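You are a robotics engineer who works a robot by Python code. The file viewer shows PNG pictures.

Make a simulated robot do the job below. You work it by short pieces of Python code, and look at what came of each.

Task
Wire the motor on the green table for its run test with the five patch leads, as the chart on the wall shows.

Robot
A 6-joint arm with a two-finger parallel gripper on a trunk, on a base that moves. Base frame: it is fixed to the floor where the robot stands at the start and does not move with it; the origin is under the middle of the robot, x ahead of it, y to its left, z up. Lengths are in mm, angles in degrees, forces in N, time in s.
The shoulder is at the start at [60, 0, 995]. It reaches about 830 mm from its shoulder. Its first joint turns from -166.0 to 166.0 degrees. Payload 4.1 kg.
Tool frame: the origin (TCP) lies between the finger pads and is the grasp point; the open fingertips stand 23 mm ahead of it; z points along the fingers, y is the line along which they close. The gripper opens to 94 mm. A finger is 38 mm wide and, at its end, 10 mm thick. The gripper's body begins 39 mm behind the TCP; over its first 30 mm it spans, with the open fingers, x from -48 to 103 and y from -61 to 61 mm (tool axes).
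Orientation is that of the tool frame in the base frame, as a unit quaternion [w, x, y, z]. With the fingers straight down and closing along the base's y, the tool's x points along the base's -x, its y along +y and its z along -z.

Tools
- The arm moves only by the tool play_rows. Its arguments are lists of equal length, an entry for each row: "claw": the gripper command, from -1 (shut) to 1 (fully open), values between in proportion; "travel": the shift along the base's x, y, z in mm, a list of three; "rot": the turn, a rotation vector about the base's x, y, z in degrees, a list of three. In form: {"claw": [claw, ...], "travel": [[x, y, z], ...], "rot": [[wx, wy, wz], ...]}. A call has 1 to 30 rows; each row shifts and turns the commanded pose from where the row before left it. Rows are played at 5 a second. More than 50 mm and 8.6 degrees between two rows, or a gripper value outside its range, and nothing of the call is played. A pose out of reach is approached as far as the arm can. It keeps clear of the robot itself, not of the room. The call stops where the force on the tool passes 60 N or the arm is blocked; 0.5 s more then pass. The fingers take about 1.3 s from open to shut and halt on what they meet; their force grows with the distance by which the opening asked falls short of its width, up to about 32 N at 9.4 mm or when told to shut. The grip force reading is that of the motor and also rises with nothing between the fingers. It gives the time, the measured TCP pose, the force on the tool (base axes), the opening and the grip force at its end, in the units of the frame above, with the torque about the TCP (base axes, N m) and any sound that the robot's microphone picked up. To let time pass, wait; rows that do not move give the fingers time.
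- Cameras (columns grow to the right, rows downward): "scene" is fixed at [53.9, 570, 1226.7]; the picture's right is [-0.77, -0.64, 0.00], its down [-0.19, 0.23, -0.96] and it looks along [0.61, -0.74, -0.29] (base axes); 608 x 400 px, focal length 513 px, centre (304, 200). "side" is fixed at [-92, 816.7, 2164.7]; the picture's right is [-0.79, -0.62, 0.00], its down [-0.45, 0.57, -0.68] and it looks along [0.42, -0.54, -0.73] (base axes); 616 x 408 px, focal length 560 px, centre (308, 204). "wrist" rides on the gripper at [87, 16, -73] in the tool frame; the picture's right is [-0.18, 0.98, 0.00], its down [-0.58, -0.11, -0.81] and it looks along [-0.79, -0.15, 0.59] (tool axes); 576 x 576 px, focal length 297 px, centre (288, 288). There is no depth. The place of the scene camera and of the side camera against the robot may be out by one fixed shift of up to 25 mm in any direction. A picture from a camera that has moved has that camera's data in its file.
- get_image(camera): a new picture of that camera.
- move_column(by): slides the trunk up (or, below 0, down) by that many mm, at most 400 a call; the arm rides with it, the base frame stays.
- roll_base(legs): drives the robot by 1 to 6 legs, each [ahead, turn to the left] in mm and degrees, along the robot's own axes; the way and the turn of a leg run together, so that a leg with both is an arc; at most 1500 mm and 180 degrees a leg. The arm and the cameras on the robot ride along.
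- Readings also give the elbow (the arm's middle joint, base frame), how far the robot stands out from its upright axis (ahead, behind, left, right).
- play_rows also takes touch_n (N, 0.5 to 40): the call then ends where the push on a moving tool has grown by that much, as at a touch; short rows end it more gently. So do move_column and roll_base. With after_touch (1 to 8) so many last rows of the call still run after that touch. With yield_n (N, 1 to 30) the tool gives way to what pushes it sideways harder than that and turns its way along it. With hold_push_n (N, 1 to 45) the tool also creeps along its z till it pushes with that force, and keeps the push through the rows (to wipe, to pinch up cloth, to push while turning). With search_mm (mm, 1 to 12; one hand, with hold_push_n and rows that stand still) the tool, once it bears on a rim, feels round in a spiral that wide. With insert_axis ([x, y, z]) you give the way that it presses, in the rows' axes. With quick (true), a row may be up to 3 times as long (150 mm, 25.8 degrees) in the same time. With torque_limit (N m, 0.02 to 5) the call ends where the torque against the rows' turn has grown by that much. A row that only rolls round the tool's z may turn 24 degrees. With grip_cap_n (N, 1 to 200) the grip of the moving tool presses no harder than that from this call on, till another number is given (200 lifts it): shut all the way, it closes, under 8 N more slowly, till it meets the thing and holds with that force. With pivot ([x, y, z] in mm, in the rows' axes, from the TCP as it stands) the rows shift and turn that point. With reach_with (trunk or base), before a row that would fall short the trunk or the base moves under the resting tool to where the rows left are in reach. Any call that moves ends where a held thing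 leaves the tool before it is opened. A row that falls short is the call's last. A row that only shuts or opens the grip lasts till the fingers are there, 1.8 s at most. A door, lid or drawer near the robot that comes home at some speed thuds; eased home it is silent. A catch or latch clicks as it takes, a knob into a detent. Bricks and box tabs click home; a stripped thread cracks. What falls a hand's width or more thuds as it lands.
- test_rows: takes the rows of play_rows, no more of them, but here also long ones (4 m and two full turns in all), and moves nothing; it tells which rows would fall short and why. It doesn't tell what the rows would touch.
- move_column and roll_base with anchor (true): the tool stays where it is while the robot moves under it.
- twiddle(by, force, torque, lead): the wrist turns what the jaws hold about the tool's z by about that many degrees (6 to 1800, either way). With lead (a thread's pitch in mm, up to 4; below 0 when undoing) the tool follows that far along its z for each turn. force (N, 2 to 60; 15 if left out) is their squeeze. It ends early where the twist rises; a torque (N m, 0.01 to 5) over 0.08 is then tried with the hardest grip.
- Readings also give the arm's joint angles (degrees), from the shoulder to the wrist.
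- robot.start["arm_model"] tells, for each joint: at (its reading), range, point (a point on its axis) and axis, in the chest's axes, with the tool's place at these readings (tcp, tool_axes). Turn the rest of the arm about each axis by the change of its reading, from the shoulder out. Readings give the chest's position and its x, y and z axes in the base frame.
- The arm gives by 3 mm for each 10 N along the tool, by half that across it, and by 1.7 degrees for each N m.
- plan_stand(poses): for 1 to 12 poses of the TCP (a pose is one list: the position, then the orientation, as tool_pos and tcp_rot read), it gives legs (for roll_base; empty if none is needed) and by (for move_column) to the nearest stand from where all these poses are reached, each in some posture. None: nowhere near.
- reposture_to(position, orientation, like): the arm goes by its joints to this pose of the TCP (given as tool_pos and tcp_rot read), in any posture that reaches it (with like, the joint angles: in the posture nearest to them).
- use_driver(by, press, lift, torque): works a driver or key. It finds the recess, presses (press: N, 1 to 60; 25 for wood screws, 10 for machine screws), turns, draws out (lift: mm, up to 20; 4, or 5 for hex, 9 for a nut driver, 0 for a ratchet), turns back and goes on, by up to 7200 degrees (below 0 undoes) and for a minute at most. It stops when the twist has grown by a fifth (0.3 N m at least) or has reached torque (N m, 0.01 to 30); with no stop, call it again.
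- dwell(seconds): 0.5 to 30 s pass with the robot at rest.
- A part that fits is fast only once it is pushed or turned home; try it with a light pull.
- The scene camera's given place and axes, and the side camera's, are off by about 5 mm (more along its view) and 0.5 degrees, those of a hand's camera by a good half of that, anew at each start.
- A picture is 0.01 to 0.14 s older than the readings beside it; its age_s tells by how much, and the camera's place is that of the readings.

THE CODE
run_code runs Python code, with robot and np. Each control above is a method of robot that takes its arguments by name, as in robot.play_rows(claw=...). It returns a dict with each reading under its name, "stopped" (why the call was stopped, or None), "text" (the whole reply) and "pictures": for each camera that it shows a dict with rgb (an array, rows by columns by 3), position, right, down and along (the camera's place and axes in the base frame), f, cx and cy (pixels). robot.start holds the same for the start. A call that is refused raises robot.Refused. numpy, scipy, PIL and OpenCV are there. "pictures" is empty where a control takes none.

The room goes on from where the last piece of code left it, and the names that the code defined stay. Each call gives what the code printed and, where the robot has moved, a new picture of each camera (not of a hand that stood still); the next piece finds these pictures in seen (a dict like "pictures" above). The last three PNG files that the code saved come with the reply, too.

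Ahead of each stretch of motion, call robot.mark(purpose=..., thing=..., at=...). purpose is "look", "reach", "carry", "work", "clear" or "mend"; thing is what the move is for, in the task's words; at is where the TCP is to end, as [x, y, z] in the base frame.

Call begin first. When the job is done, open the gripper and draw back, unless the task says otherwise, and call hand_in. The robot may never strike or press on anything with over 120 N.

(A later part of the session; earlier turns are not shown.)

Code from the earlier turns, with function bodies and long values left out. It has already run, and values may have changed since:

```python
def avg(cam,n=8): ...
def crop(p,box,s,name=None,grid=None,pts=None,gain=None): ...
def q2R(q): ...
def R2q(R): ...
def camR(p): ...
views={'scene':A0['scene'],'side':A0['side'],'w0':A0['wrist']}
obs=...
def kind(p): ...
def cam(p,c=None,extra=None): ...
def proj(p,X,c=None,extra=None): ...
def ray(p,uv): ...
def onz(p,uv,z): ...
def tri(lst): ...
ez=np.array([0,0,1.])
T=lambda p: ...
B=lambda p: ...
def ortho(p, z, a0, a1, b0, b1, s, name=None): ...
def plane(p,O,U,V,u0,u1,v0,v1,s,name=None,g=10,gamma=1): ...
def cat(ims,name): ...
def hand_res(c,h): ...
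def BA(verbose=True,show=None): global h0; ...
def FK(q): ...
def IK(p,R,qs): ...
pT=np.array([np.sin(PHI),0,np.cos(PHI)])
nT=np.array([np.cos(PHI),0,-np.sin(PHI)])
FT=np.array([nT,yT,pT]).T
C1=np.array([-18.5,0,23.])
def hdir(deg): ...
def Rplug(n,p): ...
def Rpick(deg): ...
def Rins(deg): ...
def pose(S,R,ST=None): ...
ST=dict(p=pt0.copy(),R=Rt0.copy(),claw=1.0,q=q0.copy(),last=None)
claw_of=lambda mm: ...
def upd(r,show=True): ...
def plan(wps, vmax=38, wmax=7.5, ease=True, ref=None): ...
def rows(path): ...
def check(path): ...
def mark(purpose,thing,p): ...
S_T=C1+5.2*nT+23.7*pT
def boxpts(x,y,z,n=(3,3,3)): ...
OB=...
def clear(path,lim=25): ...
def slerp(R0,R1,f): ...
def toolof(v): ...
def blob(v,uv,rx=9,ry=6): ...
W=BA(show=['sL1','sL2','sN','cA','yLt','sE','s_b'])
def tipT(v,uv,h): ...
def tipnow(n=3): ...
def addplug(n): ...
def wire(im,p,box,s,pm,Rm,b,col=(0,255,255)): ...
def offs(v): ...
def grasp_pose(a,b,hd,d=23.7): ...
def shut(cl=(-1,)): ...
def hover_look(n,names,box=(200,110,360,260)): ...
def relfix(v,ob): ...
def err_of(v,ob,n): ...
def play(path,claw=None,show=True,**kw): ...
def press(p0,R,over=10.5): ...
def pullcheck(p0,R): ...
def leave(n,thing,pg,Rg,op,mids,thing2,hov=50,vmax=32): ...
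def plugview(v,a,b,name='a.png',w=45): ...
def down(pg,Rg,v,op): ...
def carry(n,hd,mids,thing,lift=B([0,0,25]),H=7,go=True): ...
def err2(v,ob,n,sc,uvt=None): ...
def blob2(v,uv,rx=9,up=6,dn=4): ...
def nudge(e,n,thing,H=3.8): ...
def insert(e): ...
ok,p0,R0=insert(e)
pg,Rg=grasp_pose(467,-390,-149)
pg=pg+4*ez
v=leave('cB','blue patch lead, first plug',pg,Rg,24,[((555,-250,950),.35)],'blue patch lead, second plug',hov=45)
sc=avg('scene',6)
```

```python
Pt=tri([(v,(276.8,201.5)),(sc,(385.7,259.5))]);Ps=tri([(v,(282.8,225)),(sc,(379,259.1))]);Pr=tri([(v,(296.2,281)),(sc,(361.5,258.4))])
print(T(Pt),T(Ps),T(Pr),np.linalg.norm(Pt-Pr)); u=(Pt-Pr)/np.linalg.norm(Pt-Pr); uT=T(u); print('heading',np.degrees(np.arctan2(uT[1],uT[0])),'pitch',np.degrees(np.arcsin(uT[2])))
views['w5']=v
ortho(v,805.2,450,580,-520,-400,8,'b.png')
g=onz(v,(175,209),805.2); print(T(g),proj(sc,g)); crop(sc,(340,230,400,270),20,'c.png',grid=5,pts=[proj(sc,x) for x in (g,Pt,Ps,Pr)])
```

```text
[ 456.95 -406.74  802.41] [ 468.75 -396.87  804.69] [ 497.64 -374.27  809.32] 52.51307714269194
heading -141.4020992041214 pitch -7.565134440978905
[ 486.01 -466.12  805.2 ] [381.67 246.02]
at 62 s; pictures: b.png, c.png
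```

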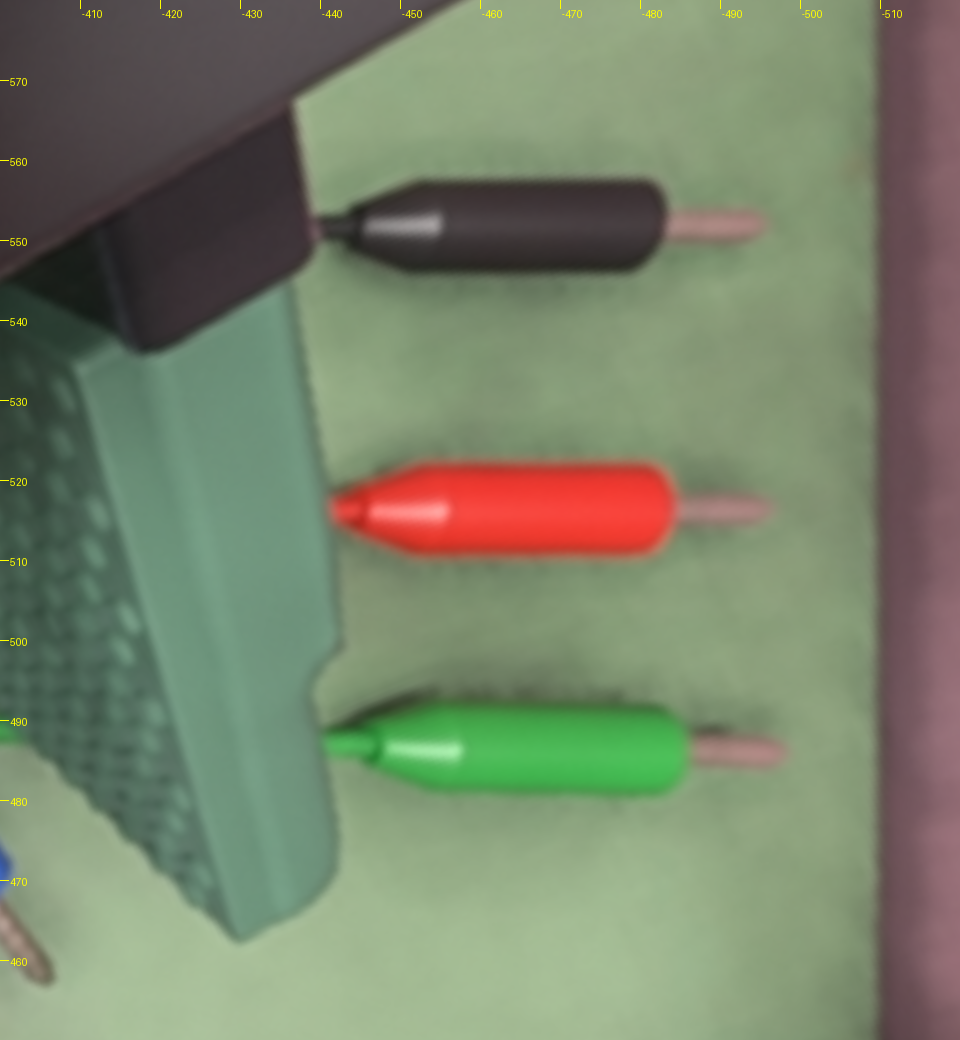

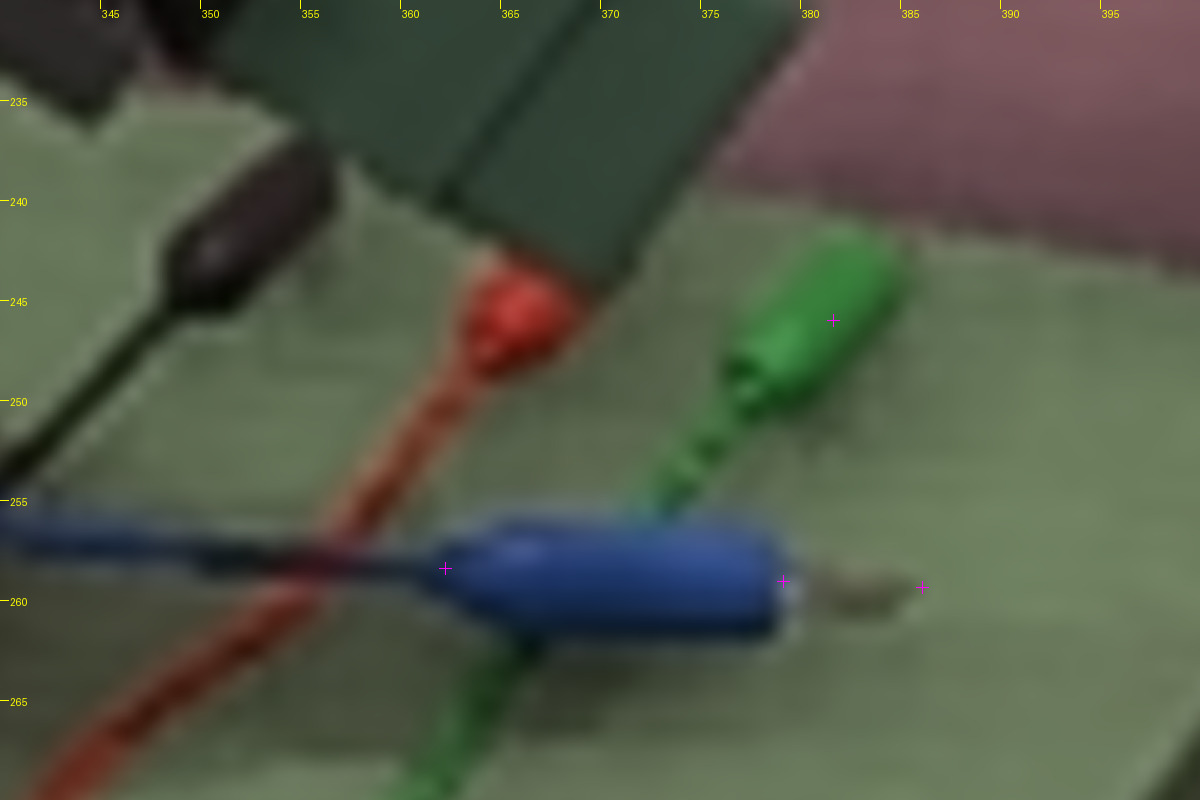

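```python
npl=ez-u*(u@ez); npl/=np.linalg.norm(npl); Rg=Rplug(npl,u)
Sp=Pt-15*u; Sp[2]=805.1; pg=Sp-Rg@(C1+4.9*nT+23.7*pT); print(T(pg+Rg@C1))
mark('reach','blue patch lead, second plug',pg)
r=down(pg-0.3*ez,Rg,v,22)
```

```text
[ 487.44 -382.41  803.36]
{('finger', 'table'): 3.0}
t 63.3 stop: None | tcp(T) [ 491.66 -378.85  831.9 ] err [ 0.8   1.18 -0.3 ] [ 0.12  0.24 -0.32] F(T) [-0.62 -0.47  0.5 ] open 21.4 grip 0.1 q [ 15.  65.   0.  55. -43.  85. -53.] []
C1 [ 487.7  -380.88  803.09] [ 488.08 -381.51  802.72]
at 63 s; pictures: scene, wrist, side, c.png
```

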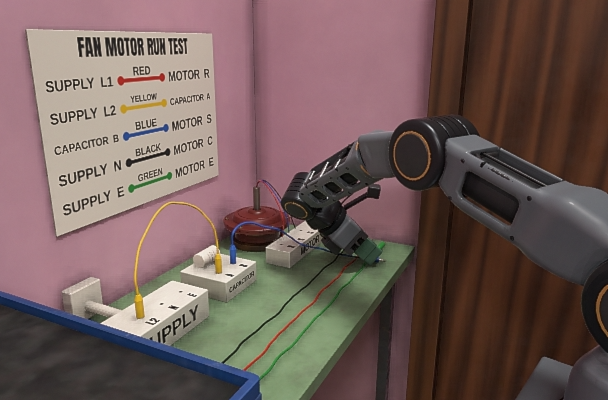

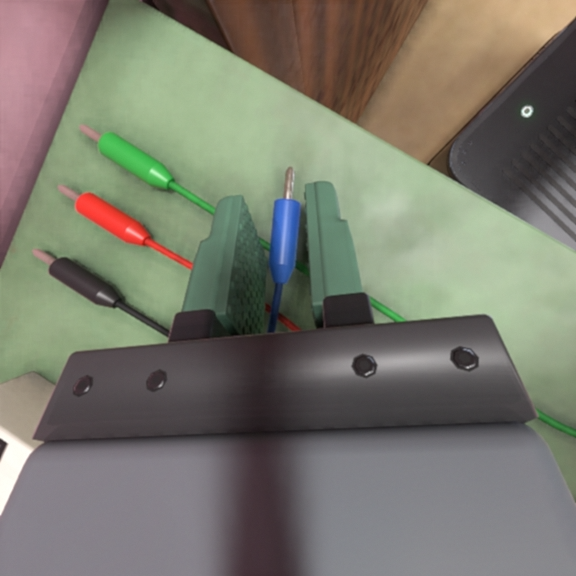

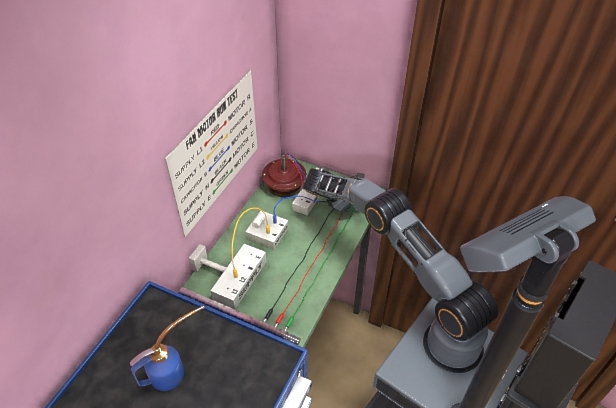

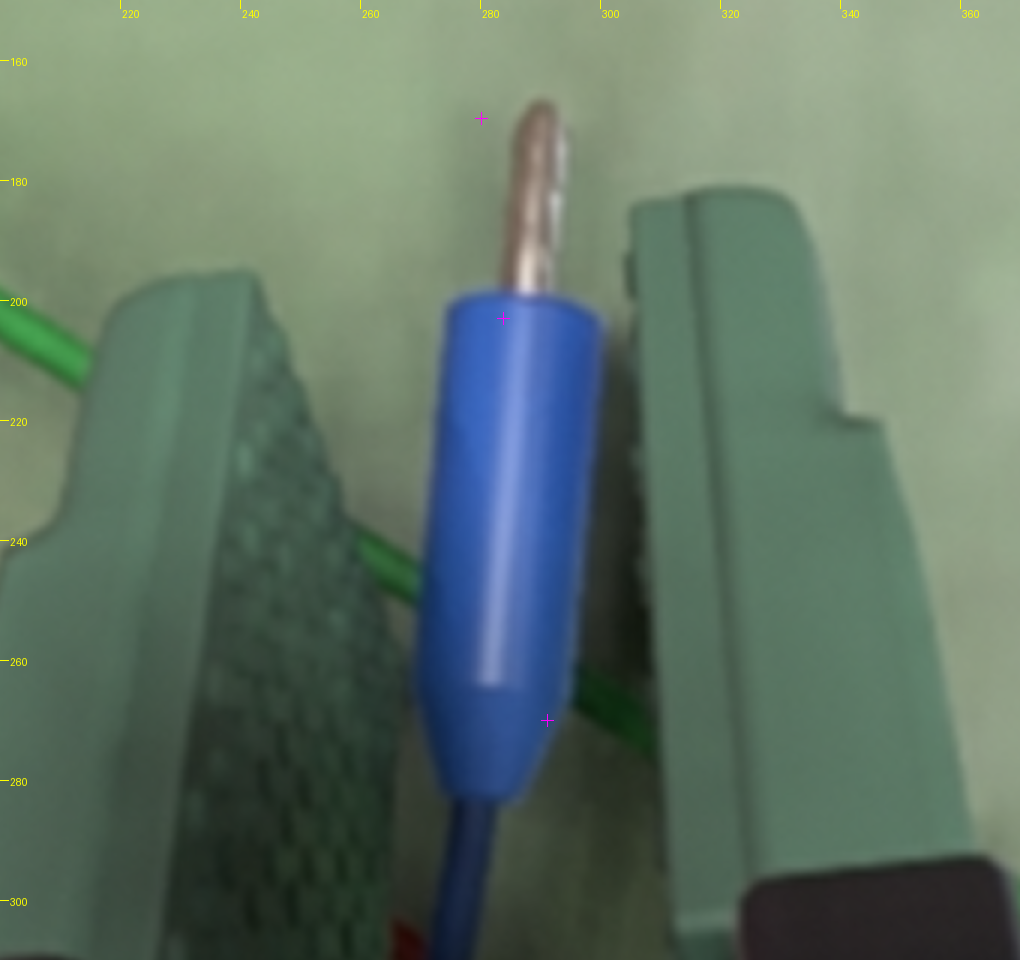

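```python
uh=hdir(-141.4)
r=play([(ST['p']+2.6*uh,Rg)],claw_of(21))
v=shut()
sc=avg('scene',6); pm,Rm=toolof(v); crop(sc,(345,235,400,275),20,'b.png',grid=5,pts=[proj(sc,pm+Rm@(S_T+k*pT)) for k in(0,15,-38)])
```

```text
t 63.9 stop: None | tcp(T) [ 490.35 -380.09  832.3 ] err [1.52 1.56 0.1 ] [ 0.07  0.33 -0.34] F(T) [-0.04 -0.61 -0.6 ] open 21.4 grip 0.1 q [ 15.  65.   0.  55. -43.  85. -53.] []
t 64.6 stop: None | tcp(T) [ 489.23 -380.97  832.1 ] err [ 0.4   0.69 -0.4 ] [ 0.02  0.19 -0.28] F(T) [0.82 0.43 1.1 ] open 10.7 grip 31.8 q [ 15.  65.   0.  56. -43.  85. -52.] []
C1 [ 483.65 -383.44  801.6 ] [ 485.67 -383.68  802.92]
at 65 s; pictures: scene, wrist, side, a.png, b.png
```

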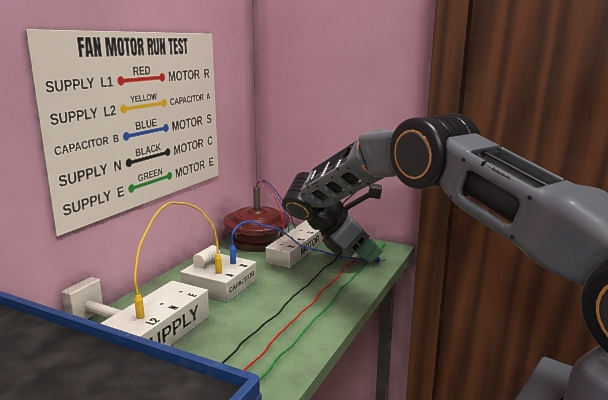

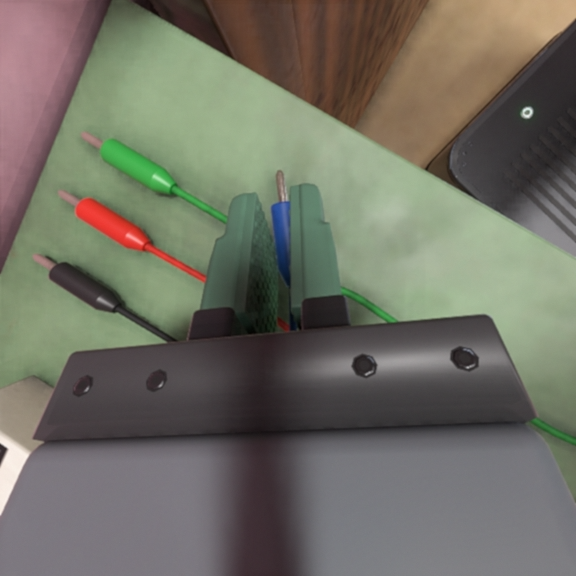

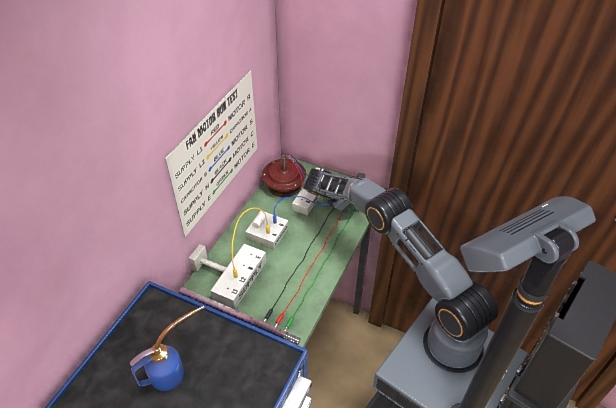

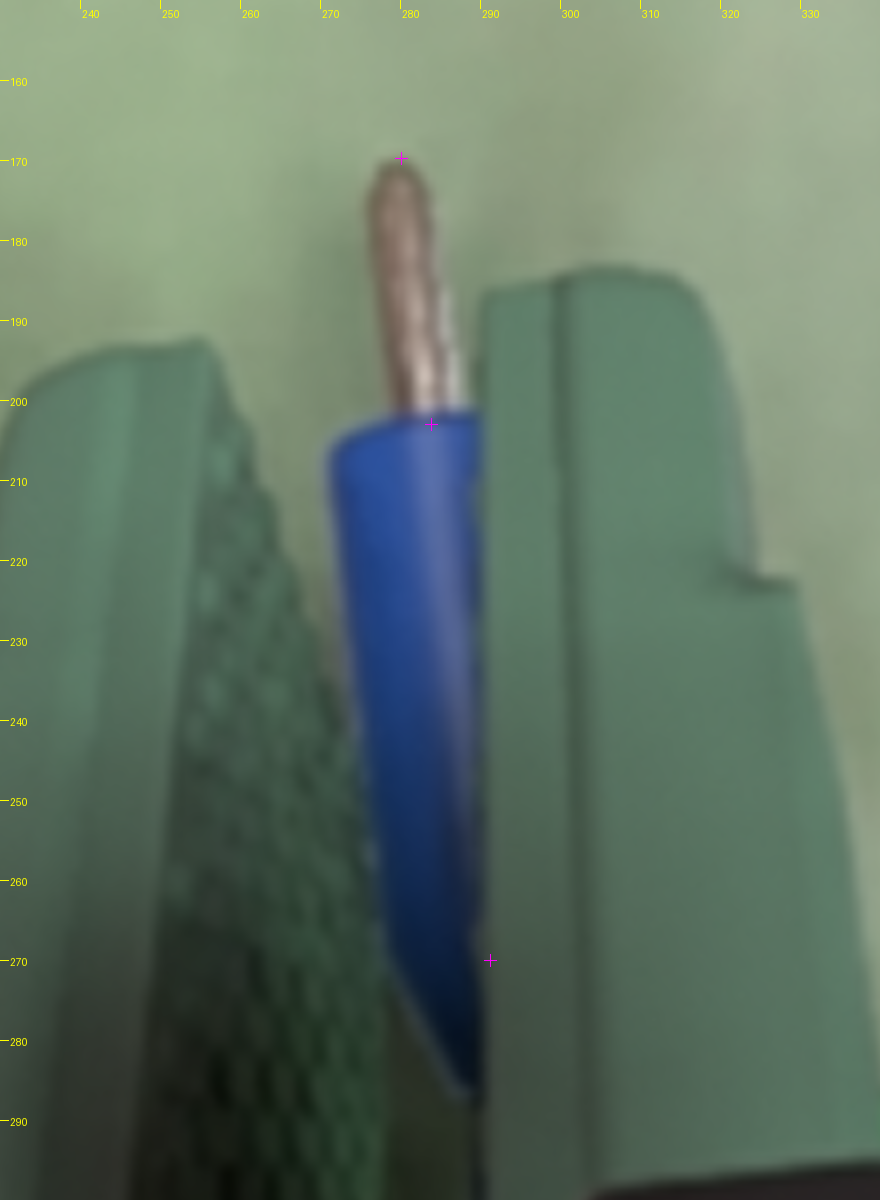

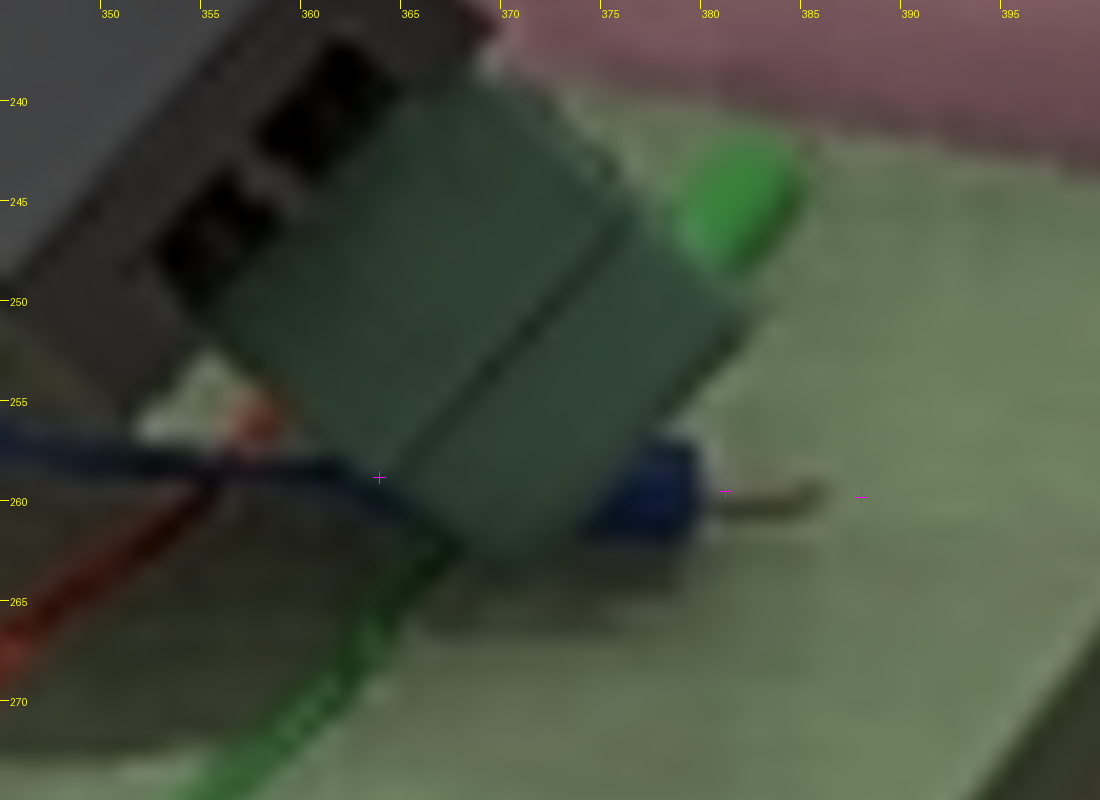

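```python
tip=tipT(v,(279.4,169.8),5.4); print((tip-C1)@FT)
r=carry('mS',168,[((560,-385,880),.6),((632,-401,880),.97)],'blue patch lead to MOTOR S',lift=B([14,11,24]),H=9)
v,sc,ob=hover_look('mS',['mR','mC','mS','mE'])
im=crop(v,(30,30,576,260),3); im.rotate(180).save('b.png')
```

```text
[ 5.4  -0.34 38.68]
19 rows; max dq [1. 2. 0. 3. 7. 5. 2.] min|q5| 35 end [ 25.  55.   0.  60.  25.  35. -43.]
{('finger', 'table'): 14.7, ('finger', 'mwires'): 5.1}
t 68.7 stop: None | tcp(T) [ 632.14 -397.06  891.6 ] err [1.97 1.2  0.63] [ 0.13 -0.17  0.23] F(T) [0.63 0.06 0.3 ] open 10.7 grip 32.3 q [ 25.  55.   0.  60.  26.  36. -43.] []
{'mR': (array([516.44,  73.41]), array([-0.18,  1.86])), 'mC': (array([377.83, 115.73]), array([-0.57,  1.68])), 'mS': (array([272.86, 147.93]), array([0.08, 1.76])), 'mE': (array([189.47, 172.96]), array([0.01, 1.27]))}
tip [ 653.8  -401.57  844.65] socket [ 652.13 -402.81  834.33] seen [ 653.56 -403.39  834.33] pin dir [ 0.  0. -1.]
at 69 s; pictures: scene, wrist, side, a.png, b.png
```

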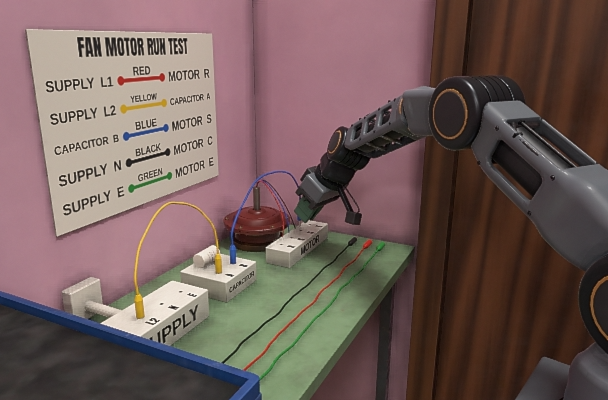

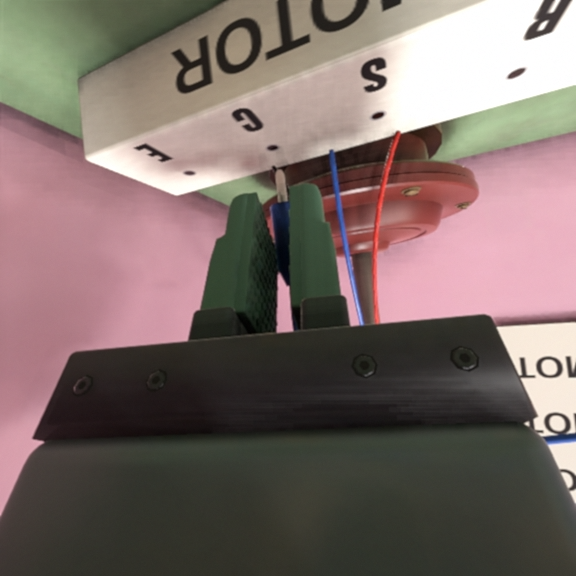

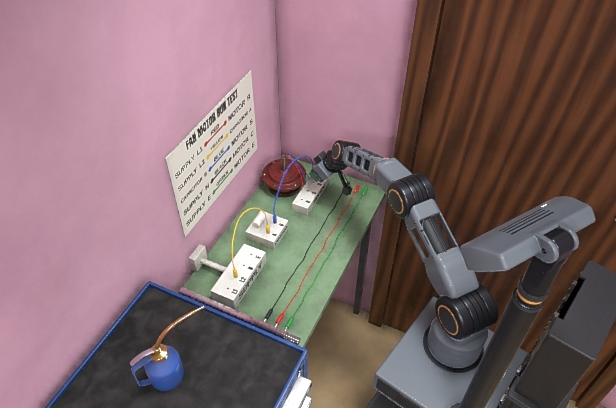

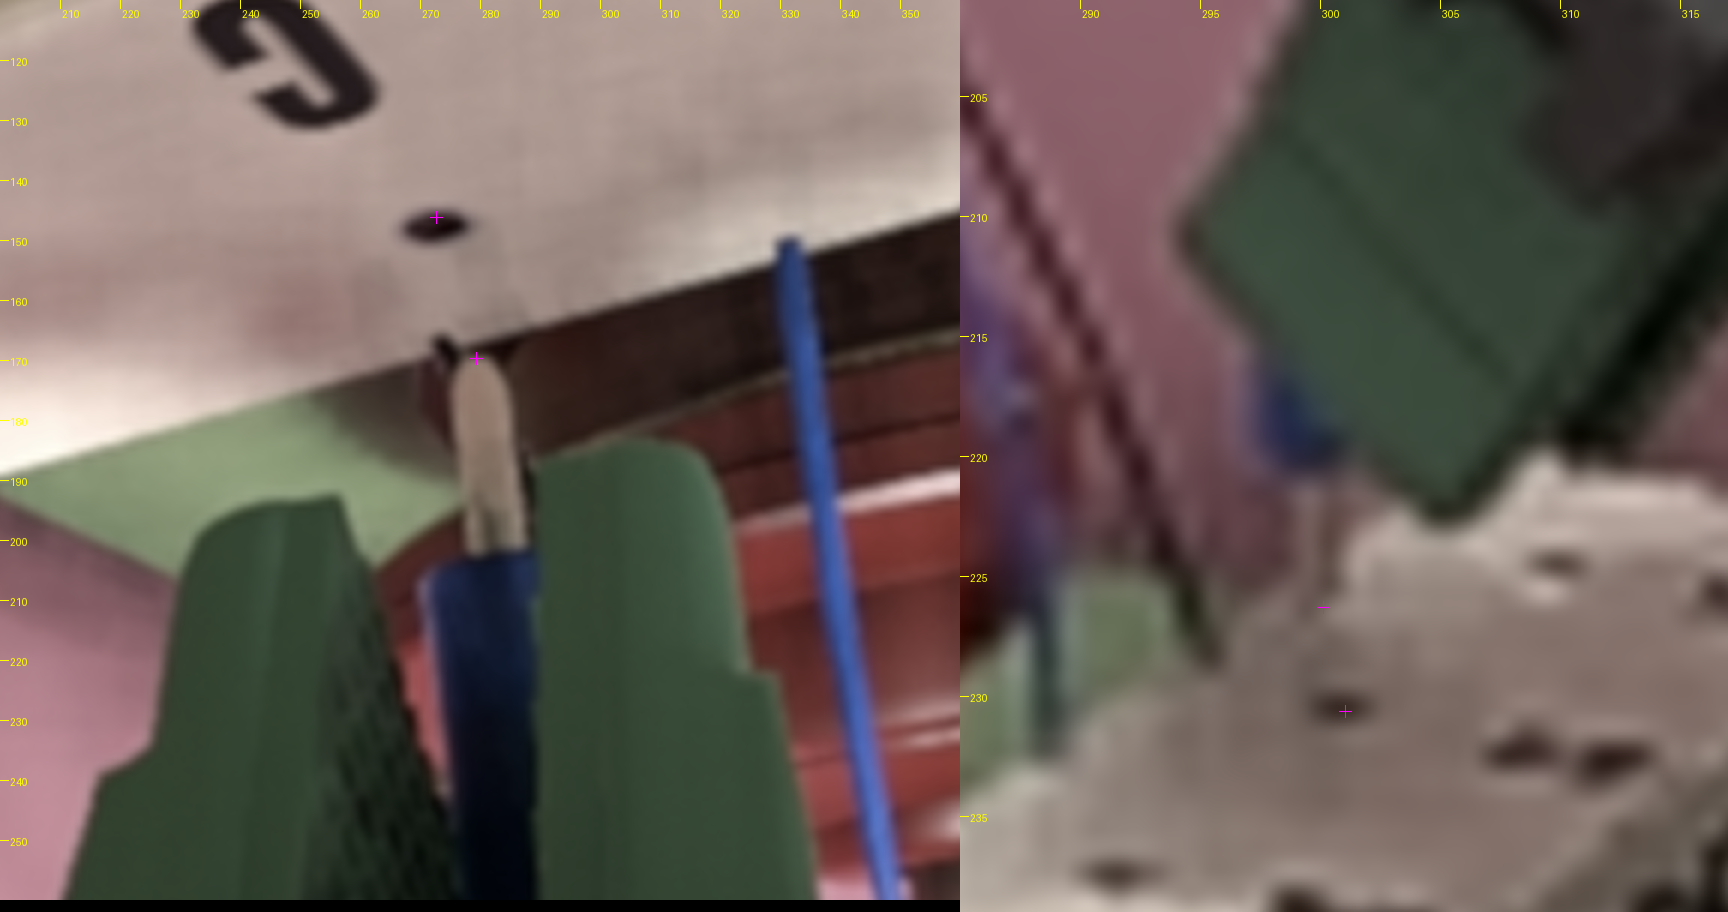

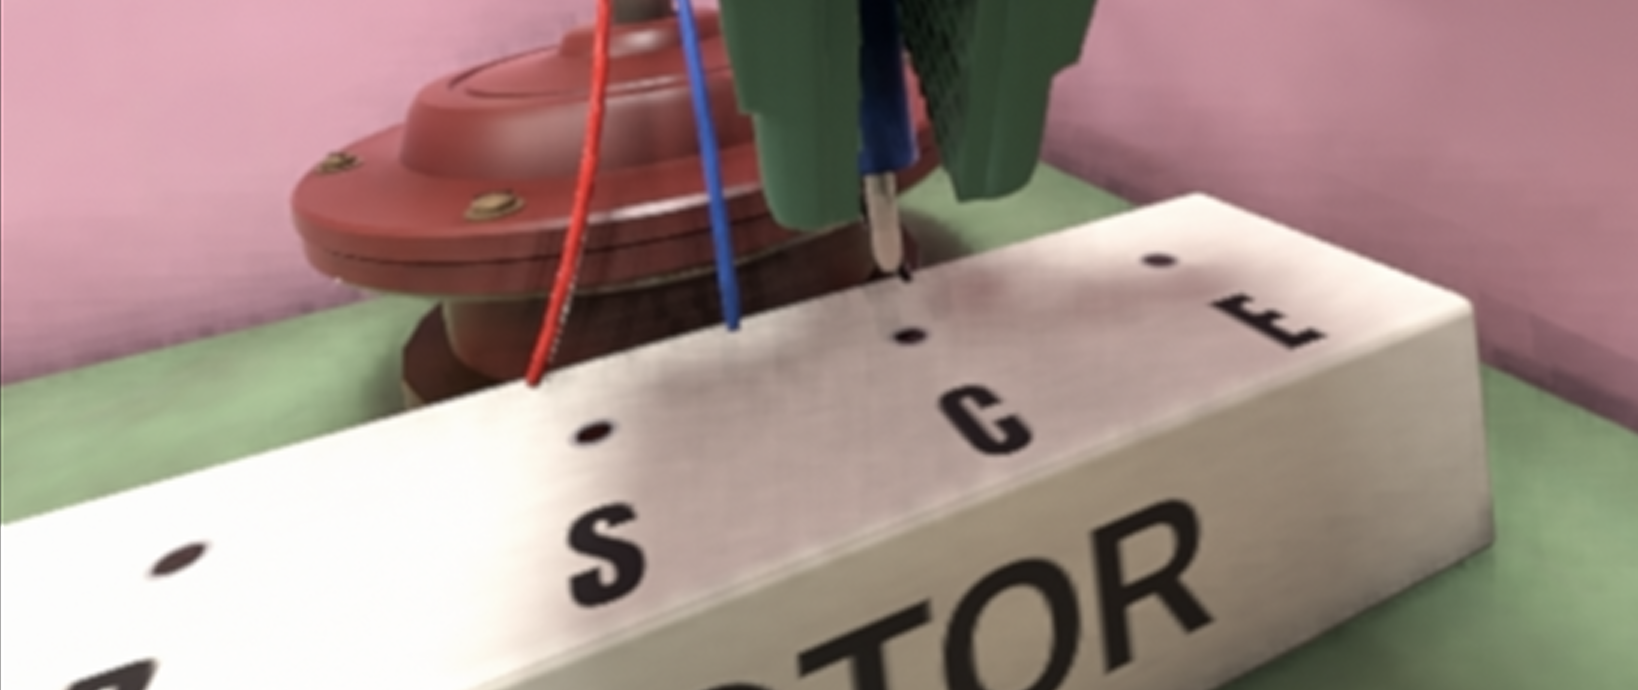

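```python
views['w6']=v; obs['w6']=dict(ob)
Wn=BA(show=['mR','mC','mS','mE','cA','cB','sE','sN','sL1']); W.update(Wn)
# from here on the keys follow the real labels
W['mS'],W['mC']=W['mC'],W['mS']
for k in obs:
    a,b=obs[k].pop('mS',None),obs[k].pop('mC',None)
    if a is not None: obs[k]['mC']=a
    if b is not None: obs[k]['mS']=b
ob=obs['w6']; print(T(W['mS']),T(W['mC']))
tip=tipT(v,(279.4,169.3),5.4)
e=err2(v,ob,'mC',sc,(299.8,226.6))
e=e+W['mS']-W['mC']; Ri=ST['R'].copy(); p=ST['p']+e
path=plan([(p+13*ez,Ri)],vmax=15)+[(p+k*ez,Ri) for k in(9,6,4.5)]; clear(path,15)
mark('carry','blue patch lead to MOTOR S',p-15*ez)
r=play(path,-1)
def look2(n,others,H=4.5):
    v=avg('wrist',5); sc=avg('scene',4); pm,Rm=toolof(v); tw=pm+Rm@tip
    ob={k:blob(v,proj(v,W[k])) for k in others}
    d=relfix(v,ob) if others else np.zeros(3)
    ob[n]=blob2(v,proj(v,W[n]+d))
    a=crop(v,(250,140,315,210),13,grid=10,pts=[ob[n],proj(v,tw),proj(v,tw-H*ez)])
    u=proj(sc,W[n]); b=crop(sc,(u[0]-16,u[1]-30,u[0]+16,u[1]+8),24,grid=5,pts=[u])
    cat([a,b],'a.png')
    return v,sc,ob
v,sc,ob=look2('mS',['mR','mC','mE']); e=err2(v,ob,'mS',sc)
```

```text
23.9 283 {'scene': array([-4.1 ,  3.91,  5.91, -0.05,  0.49, -0.05]), 'side': array([-7.1 ,  9.21,  5.37,  0.15, -0.08, -0.08]), 'wrist': array([ 2.89, -0.08,  7.33, -0.03, -0.05,  0.19])} [0.23 0.48 0.41 0.09 0.08 0.06]
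cA [ 683.82 -138.08  838.28] [0.49 0.42 0.65] [0.2, 0.1, 0.2, 1.2]
cB [ 683.99 -183.08  838.3 ] [0.71 0.5  0.65] [0.1, 0.1, 0.1]
mC [ 652.36 -357.97  834.79] [0.71 0.4  0.67] [0.1, 0.1, 0.1, 0.4]
mE [ 652.03 -447.94  834.84] [0.84 0.54 0.66] [0.1, 0.1, 0.3]
mR [ 652.22 -312.84  834.84] [0.61 0.43 0.65] [0.1, 0.0, 0.2, 0.5]
mS [ 652.28 -402.9   834.87] [0.8  0.43 0.67] [0.2, 0.3, 0.3, 0.3]
sE [683.37 -32.91 848.34] [0.37 0.43 0.45] [0.1, 0.2, 0.3, 1.3, 0.4]
sL1 [683.51 102.02 848.25] [0.64 0.52 0.5 ] [0.0, 0.2]
sN [683.53  12.01 848.29] [0.54 0.4  0.48] [0.2, 0.1, 0.1, 0.3]
[ 652.36 -357.97  834.79] [ 652.28 -402.9   834.87]
shift [ 0.   -0.07  0.12] 0.34680353098102906 socket - tip [-1.82 -1.31 -9.31] res [ 0.04  0.   -0.17  0.04 -0.27 -0.13  0.22  0.08  0.56 -0.2   0.19  0.58  0.81 -0.19]
{('finger', 'mwires'): 5.4}
t 70.6 stop: None | tcp(T) [ 629.28 -355.78  885.5 ] err [ 0.85 -1.14 -0.58] [ 0.31 -0.16  0.41] F(T) [-1.03  0.44 -0.5 ] open 10.7 grip 31.5 q [ 21.  50.   0.  71.  27.  29. -43.] []
shift [0.5  0.88 0.31] 0.0 socket - tip [ 1.46  0.71 -2.96] res [ 0.03  0.05  1.05  0.51 -0.94 -0.7  -0.19 -0.03  0.92 -0.32  0.56  0.  ]
at 71 s; pictures: scene, wrist, side, a.png
```

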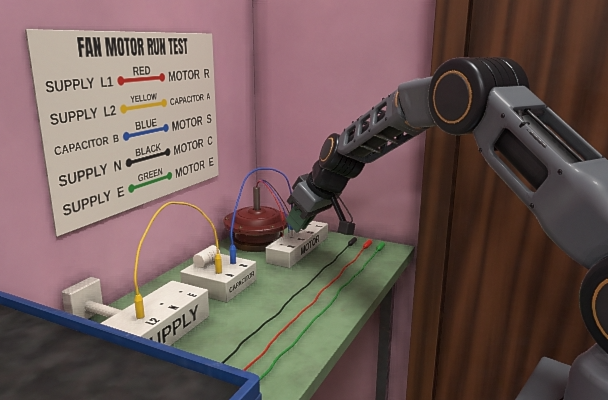

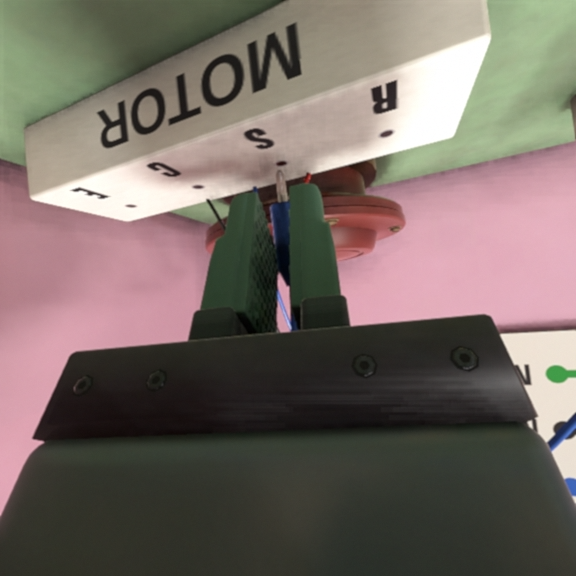

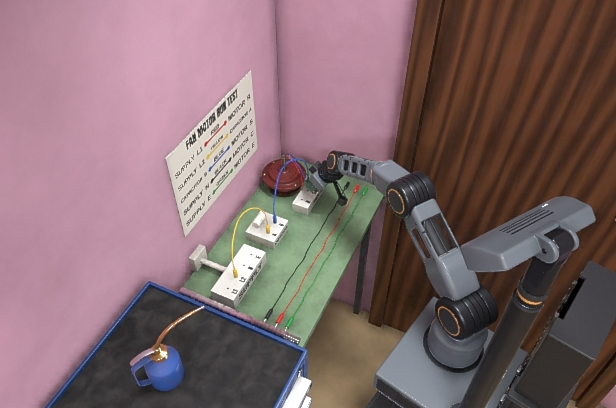

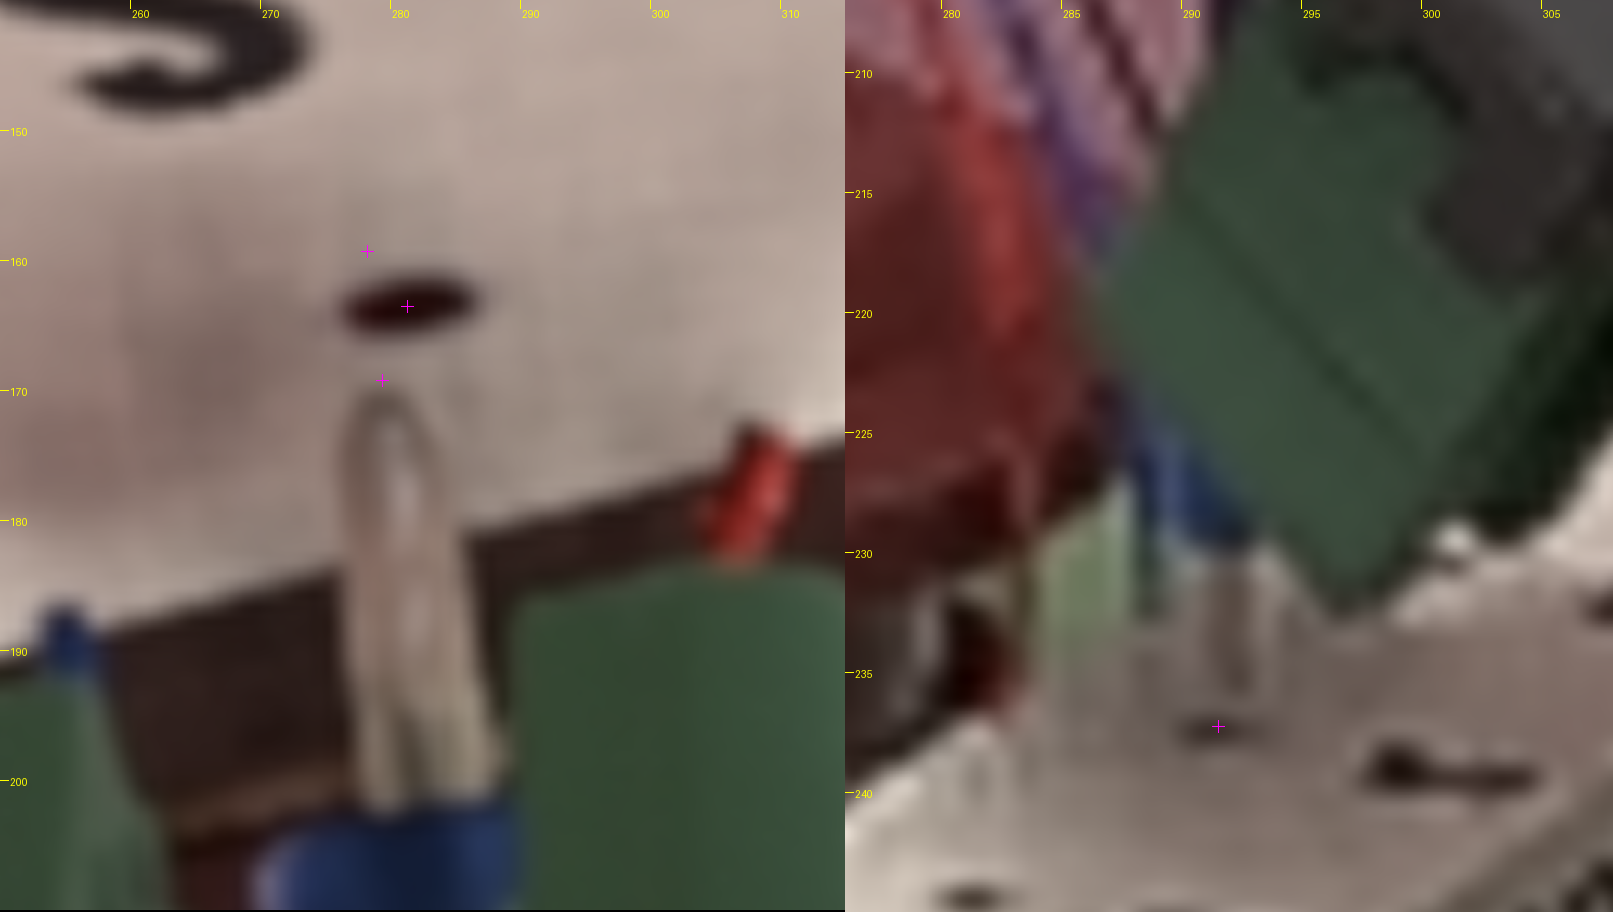

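```python
e=err2(v,ob,'mS',sc,(292.1,236.0))
mark('work','blue patch lead into MOTOR S',ST['p']+e-15*ez)
ok,p0,R0=insert(e)
```

```text
shift [0.48 0.88 0.32] 0.2734721366282677 socket - tip [ 1.2   0.8  -2.84] res [ 0.09  0.03  0.98  0.52 -1.04 -0.68 -0.21 -0.03  0.89 -0.32  0.57  0.46  0.66  0.21]
t 71.9 stop: None | tcp(T) [ 629.93 -352.95  877.5 ] err [0.31 0.89 2.26] [ 0.24 -0.38  0.26] F(T) [-0.81  0.49  2.6 ] open 10.7 grip 31.8 q [ 21.  50.   0.  71.  28.  28. -44.] []
t 73.4 stop: None | tcp(T) [ 629.73 -353.83  866.4 ] err [ 1.08 -0.2   8.66] [ 0.21 -1.    0.37] F(T) [ 0.73  2.29 13.1 ] open 10.7 grip 32.5 q [ 22.  51.   0.  72.  31.  26. -47.] [('heard', 'snap')]
snap True tip z 819.6762862893798 819.6913205466174
at 73 s; pictures: scene, wrist, side, b.png
```

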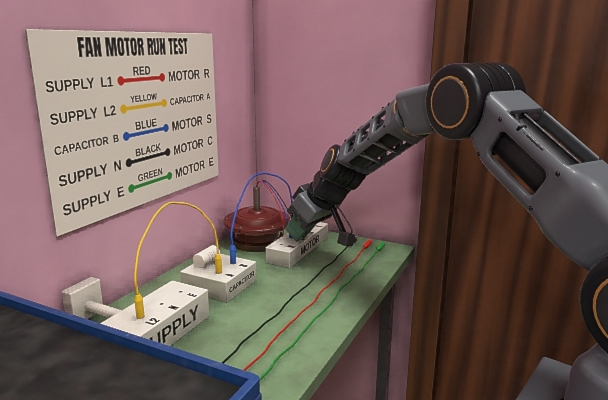

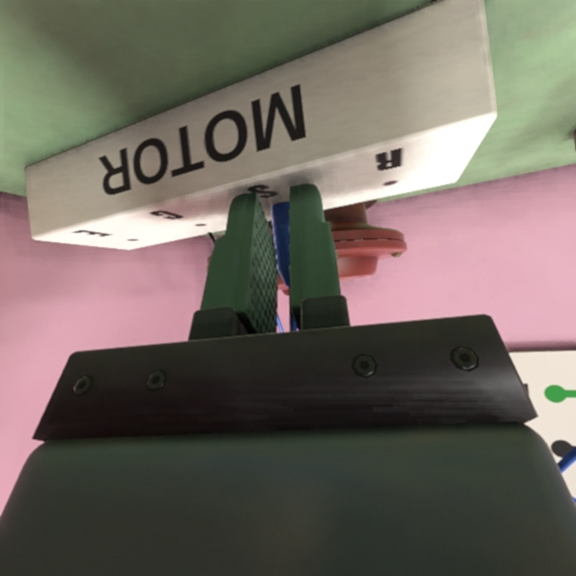

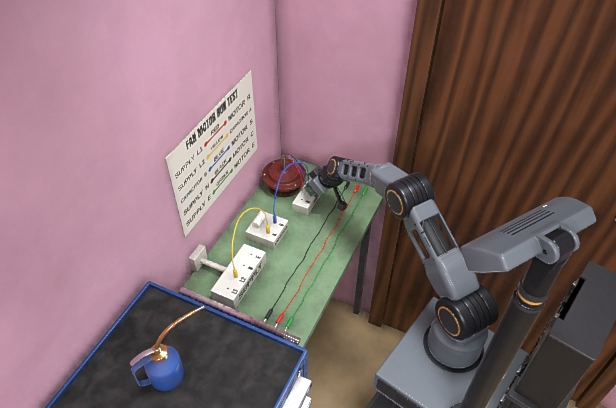

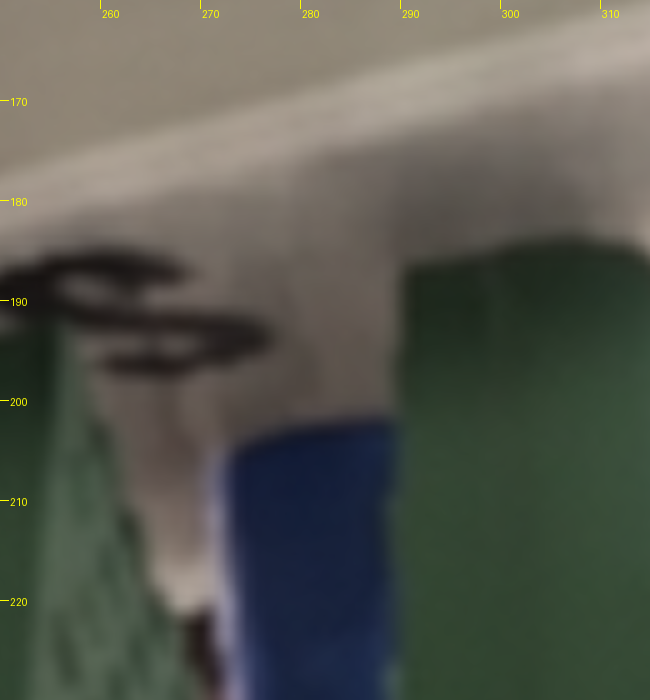

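```python
def pull_ok(n):
    pullcheck(p0,R0); return ST['last']['wrist_force'][2]<-1 and (ST['mp']+ST['mR']@tip)[2]<W[n][2]-12.8
assert pull_ok('mS')
pg,Rg=grasp_pose(552,-481,-90)
v=leave('mS','blue patch lead, second plug',pg,Rg,22,[((560,-385,925),.6)],'black patch lead, first plug',hov=45)
plugview(v,552,-468); print(T(offs(v)))
```

```text
t 74.2 stop: None | tcp(T) [ 629.47 -354.49  866.4 ] err [-0.15 -0.65 -3.84] [0.31 0.09 0.41] F(T) [ 2.77 -0.02 -5.4 ] open 10.7 grip 32.5 q [ 21.  51.   0.  71.  29.  28. -44.] []
pull -5.4 tip z 817.7826939279382 819.2491500423939
20 rows; max dq [1. 5. 0. 6. 9. 3. 3.] min|q5| 27 end [ 18.  56.   0.  70. -72.  48. -71.]
{('finger', 'plug_mS'): 1.7}
t 75.8 stop: None | tcp(T) [ 629.79 -354.46  866.7 ] err [ 0.17 -0.62 -3.54] [0.31 0.2  0.41] F(T) [ 0.25 -0.26  0.2 ] open 25.6 grip 0.0 q [ 21.  52.   0.  71.  28.  28. -44.] []
t 80.3 stop: None | tcp(T) [ 552.96 -449.41  874.2 ] err [ 0.96 -0.34  1.25] [-0.16  0.55 -0.19] F(T) [ 0.19 -0.04  0.2 ] open 21.5 grip 0.1 q [ 17.  56.   0.  69. -72.  48. -72.] []
[0.45 0.77 0.59]
at 80 s; pictures: scene, wrist, side, b.png, a.png
```

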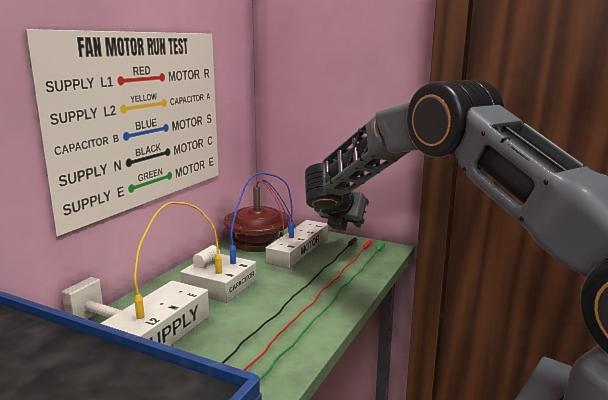

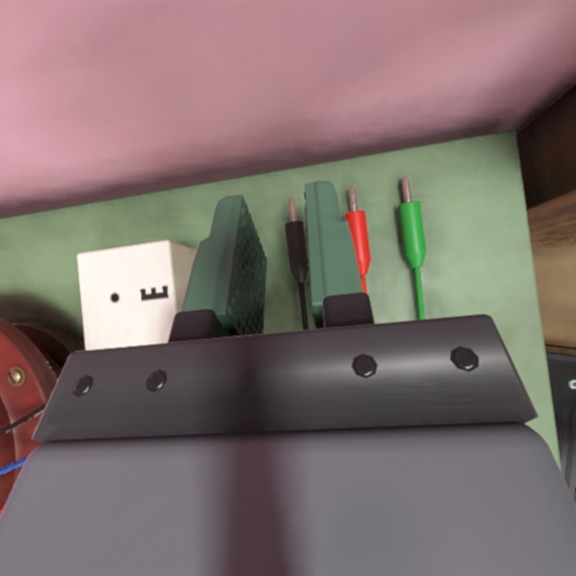

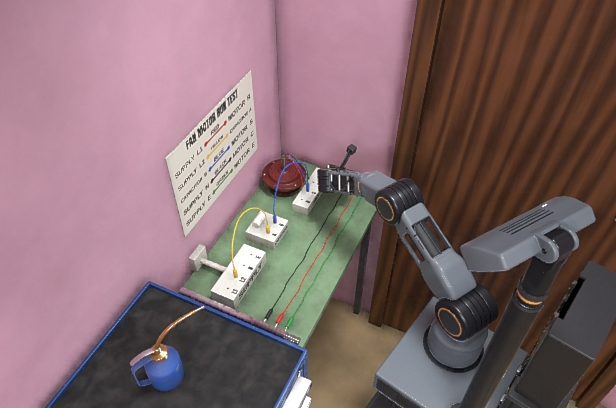

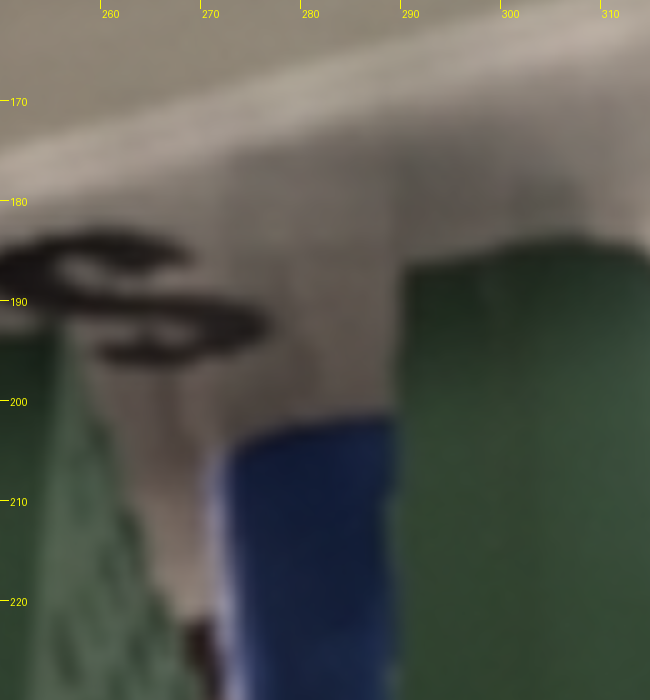

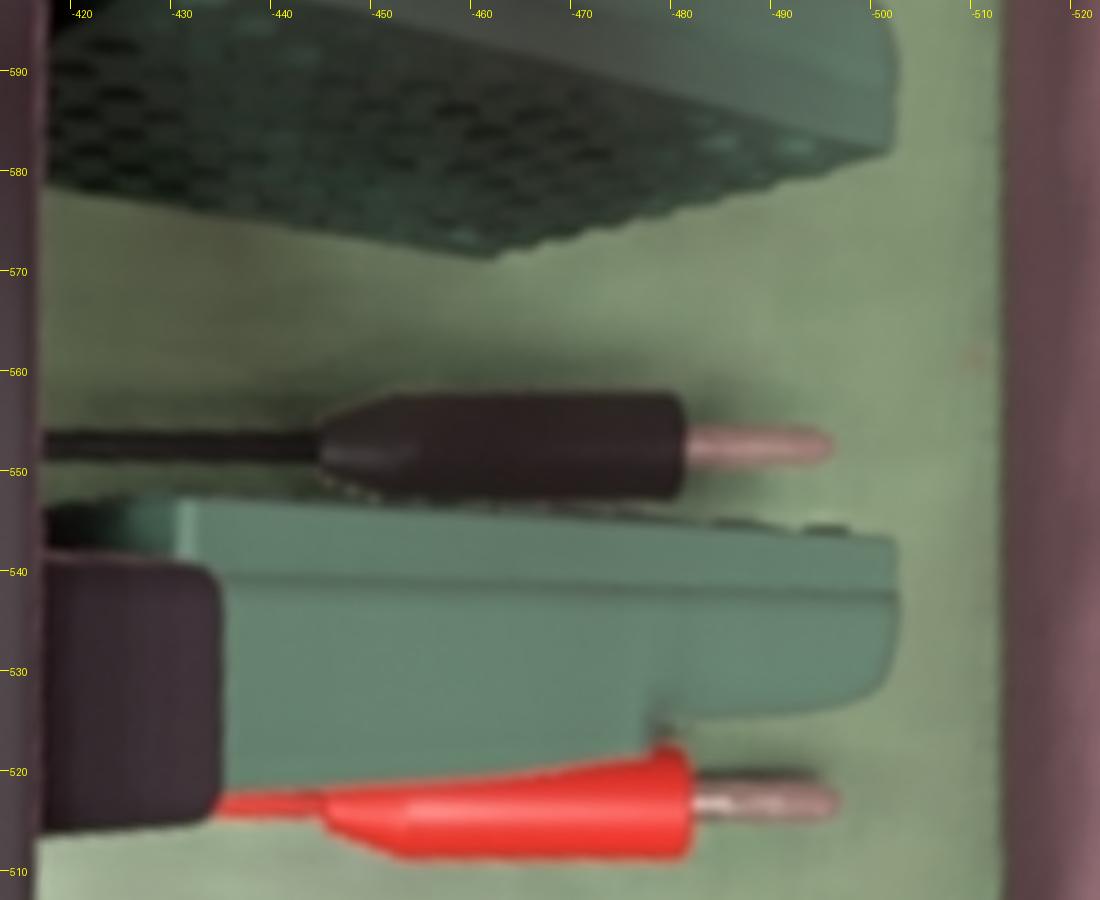

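```python
pg,Rg=grasp_pose(552.3,-481.2,-90)
mark('reach','black patch lead, first plug',pg)
r=down(pg,Rg,v,22)
if not r['stopped'] and r['wrist_force'][2]<7: v=shut()
```

```text
{('finger', 'table'): 0.0}
t 81.7 stop: None | tcp(T) [ 550.96 -449.67  828.8 ] err [-1.03  0.14  1.38] [-0.15  0.48 -0.33] F(T) [-2.43  0.15  1.5 ] open 21.3 grip 0.1 q [ 18.  61.   0.  68. -75.  47. -67.] []
C1 [ 549.23 -458.86  800.15] [ 550.66 -457.92  800.46]
t 82.7 stop: None | tcp(T) [ 552.68 -449.76  829.3 ] err [0.69 0.05 1.58] [-0.28  0.32 -0.27] F(T) [0.43 0.52 4.5 ] open 10.6 grip 31.7 q [ 18.  61.   0.  68. -76.  47. -67.] []
C1 [ 551.5  -458.93  799.72] [ 552.46 -458.09  800.98]
at 83 s; pictures: scene, wrist, side, c.png, a.png
```

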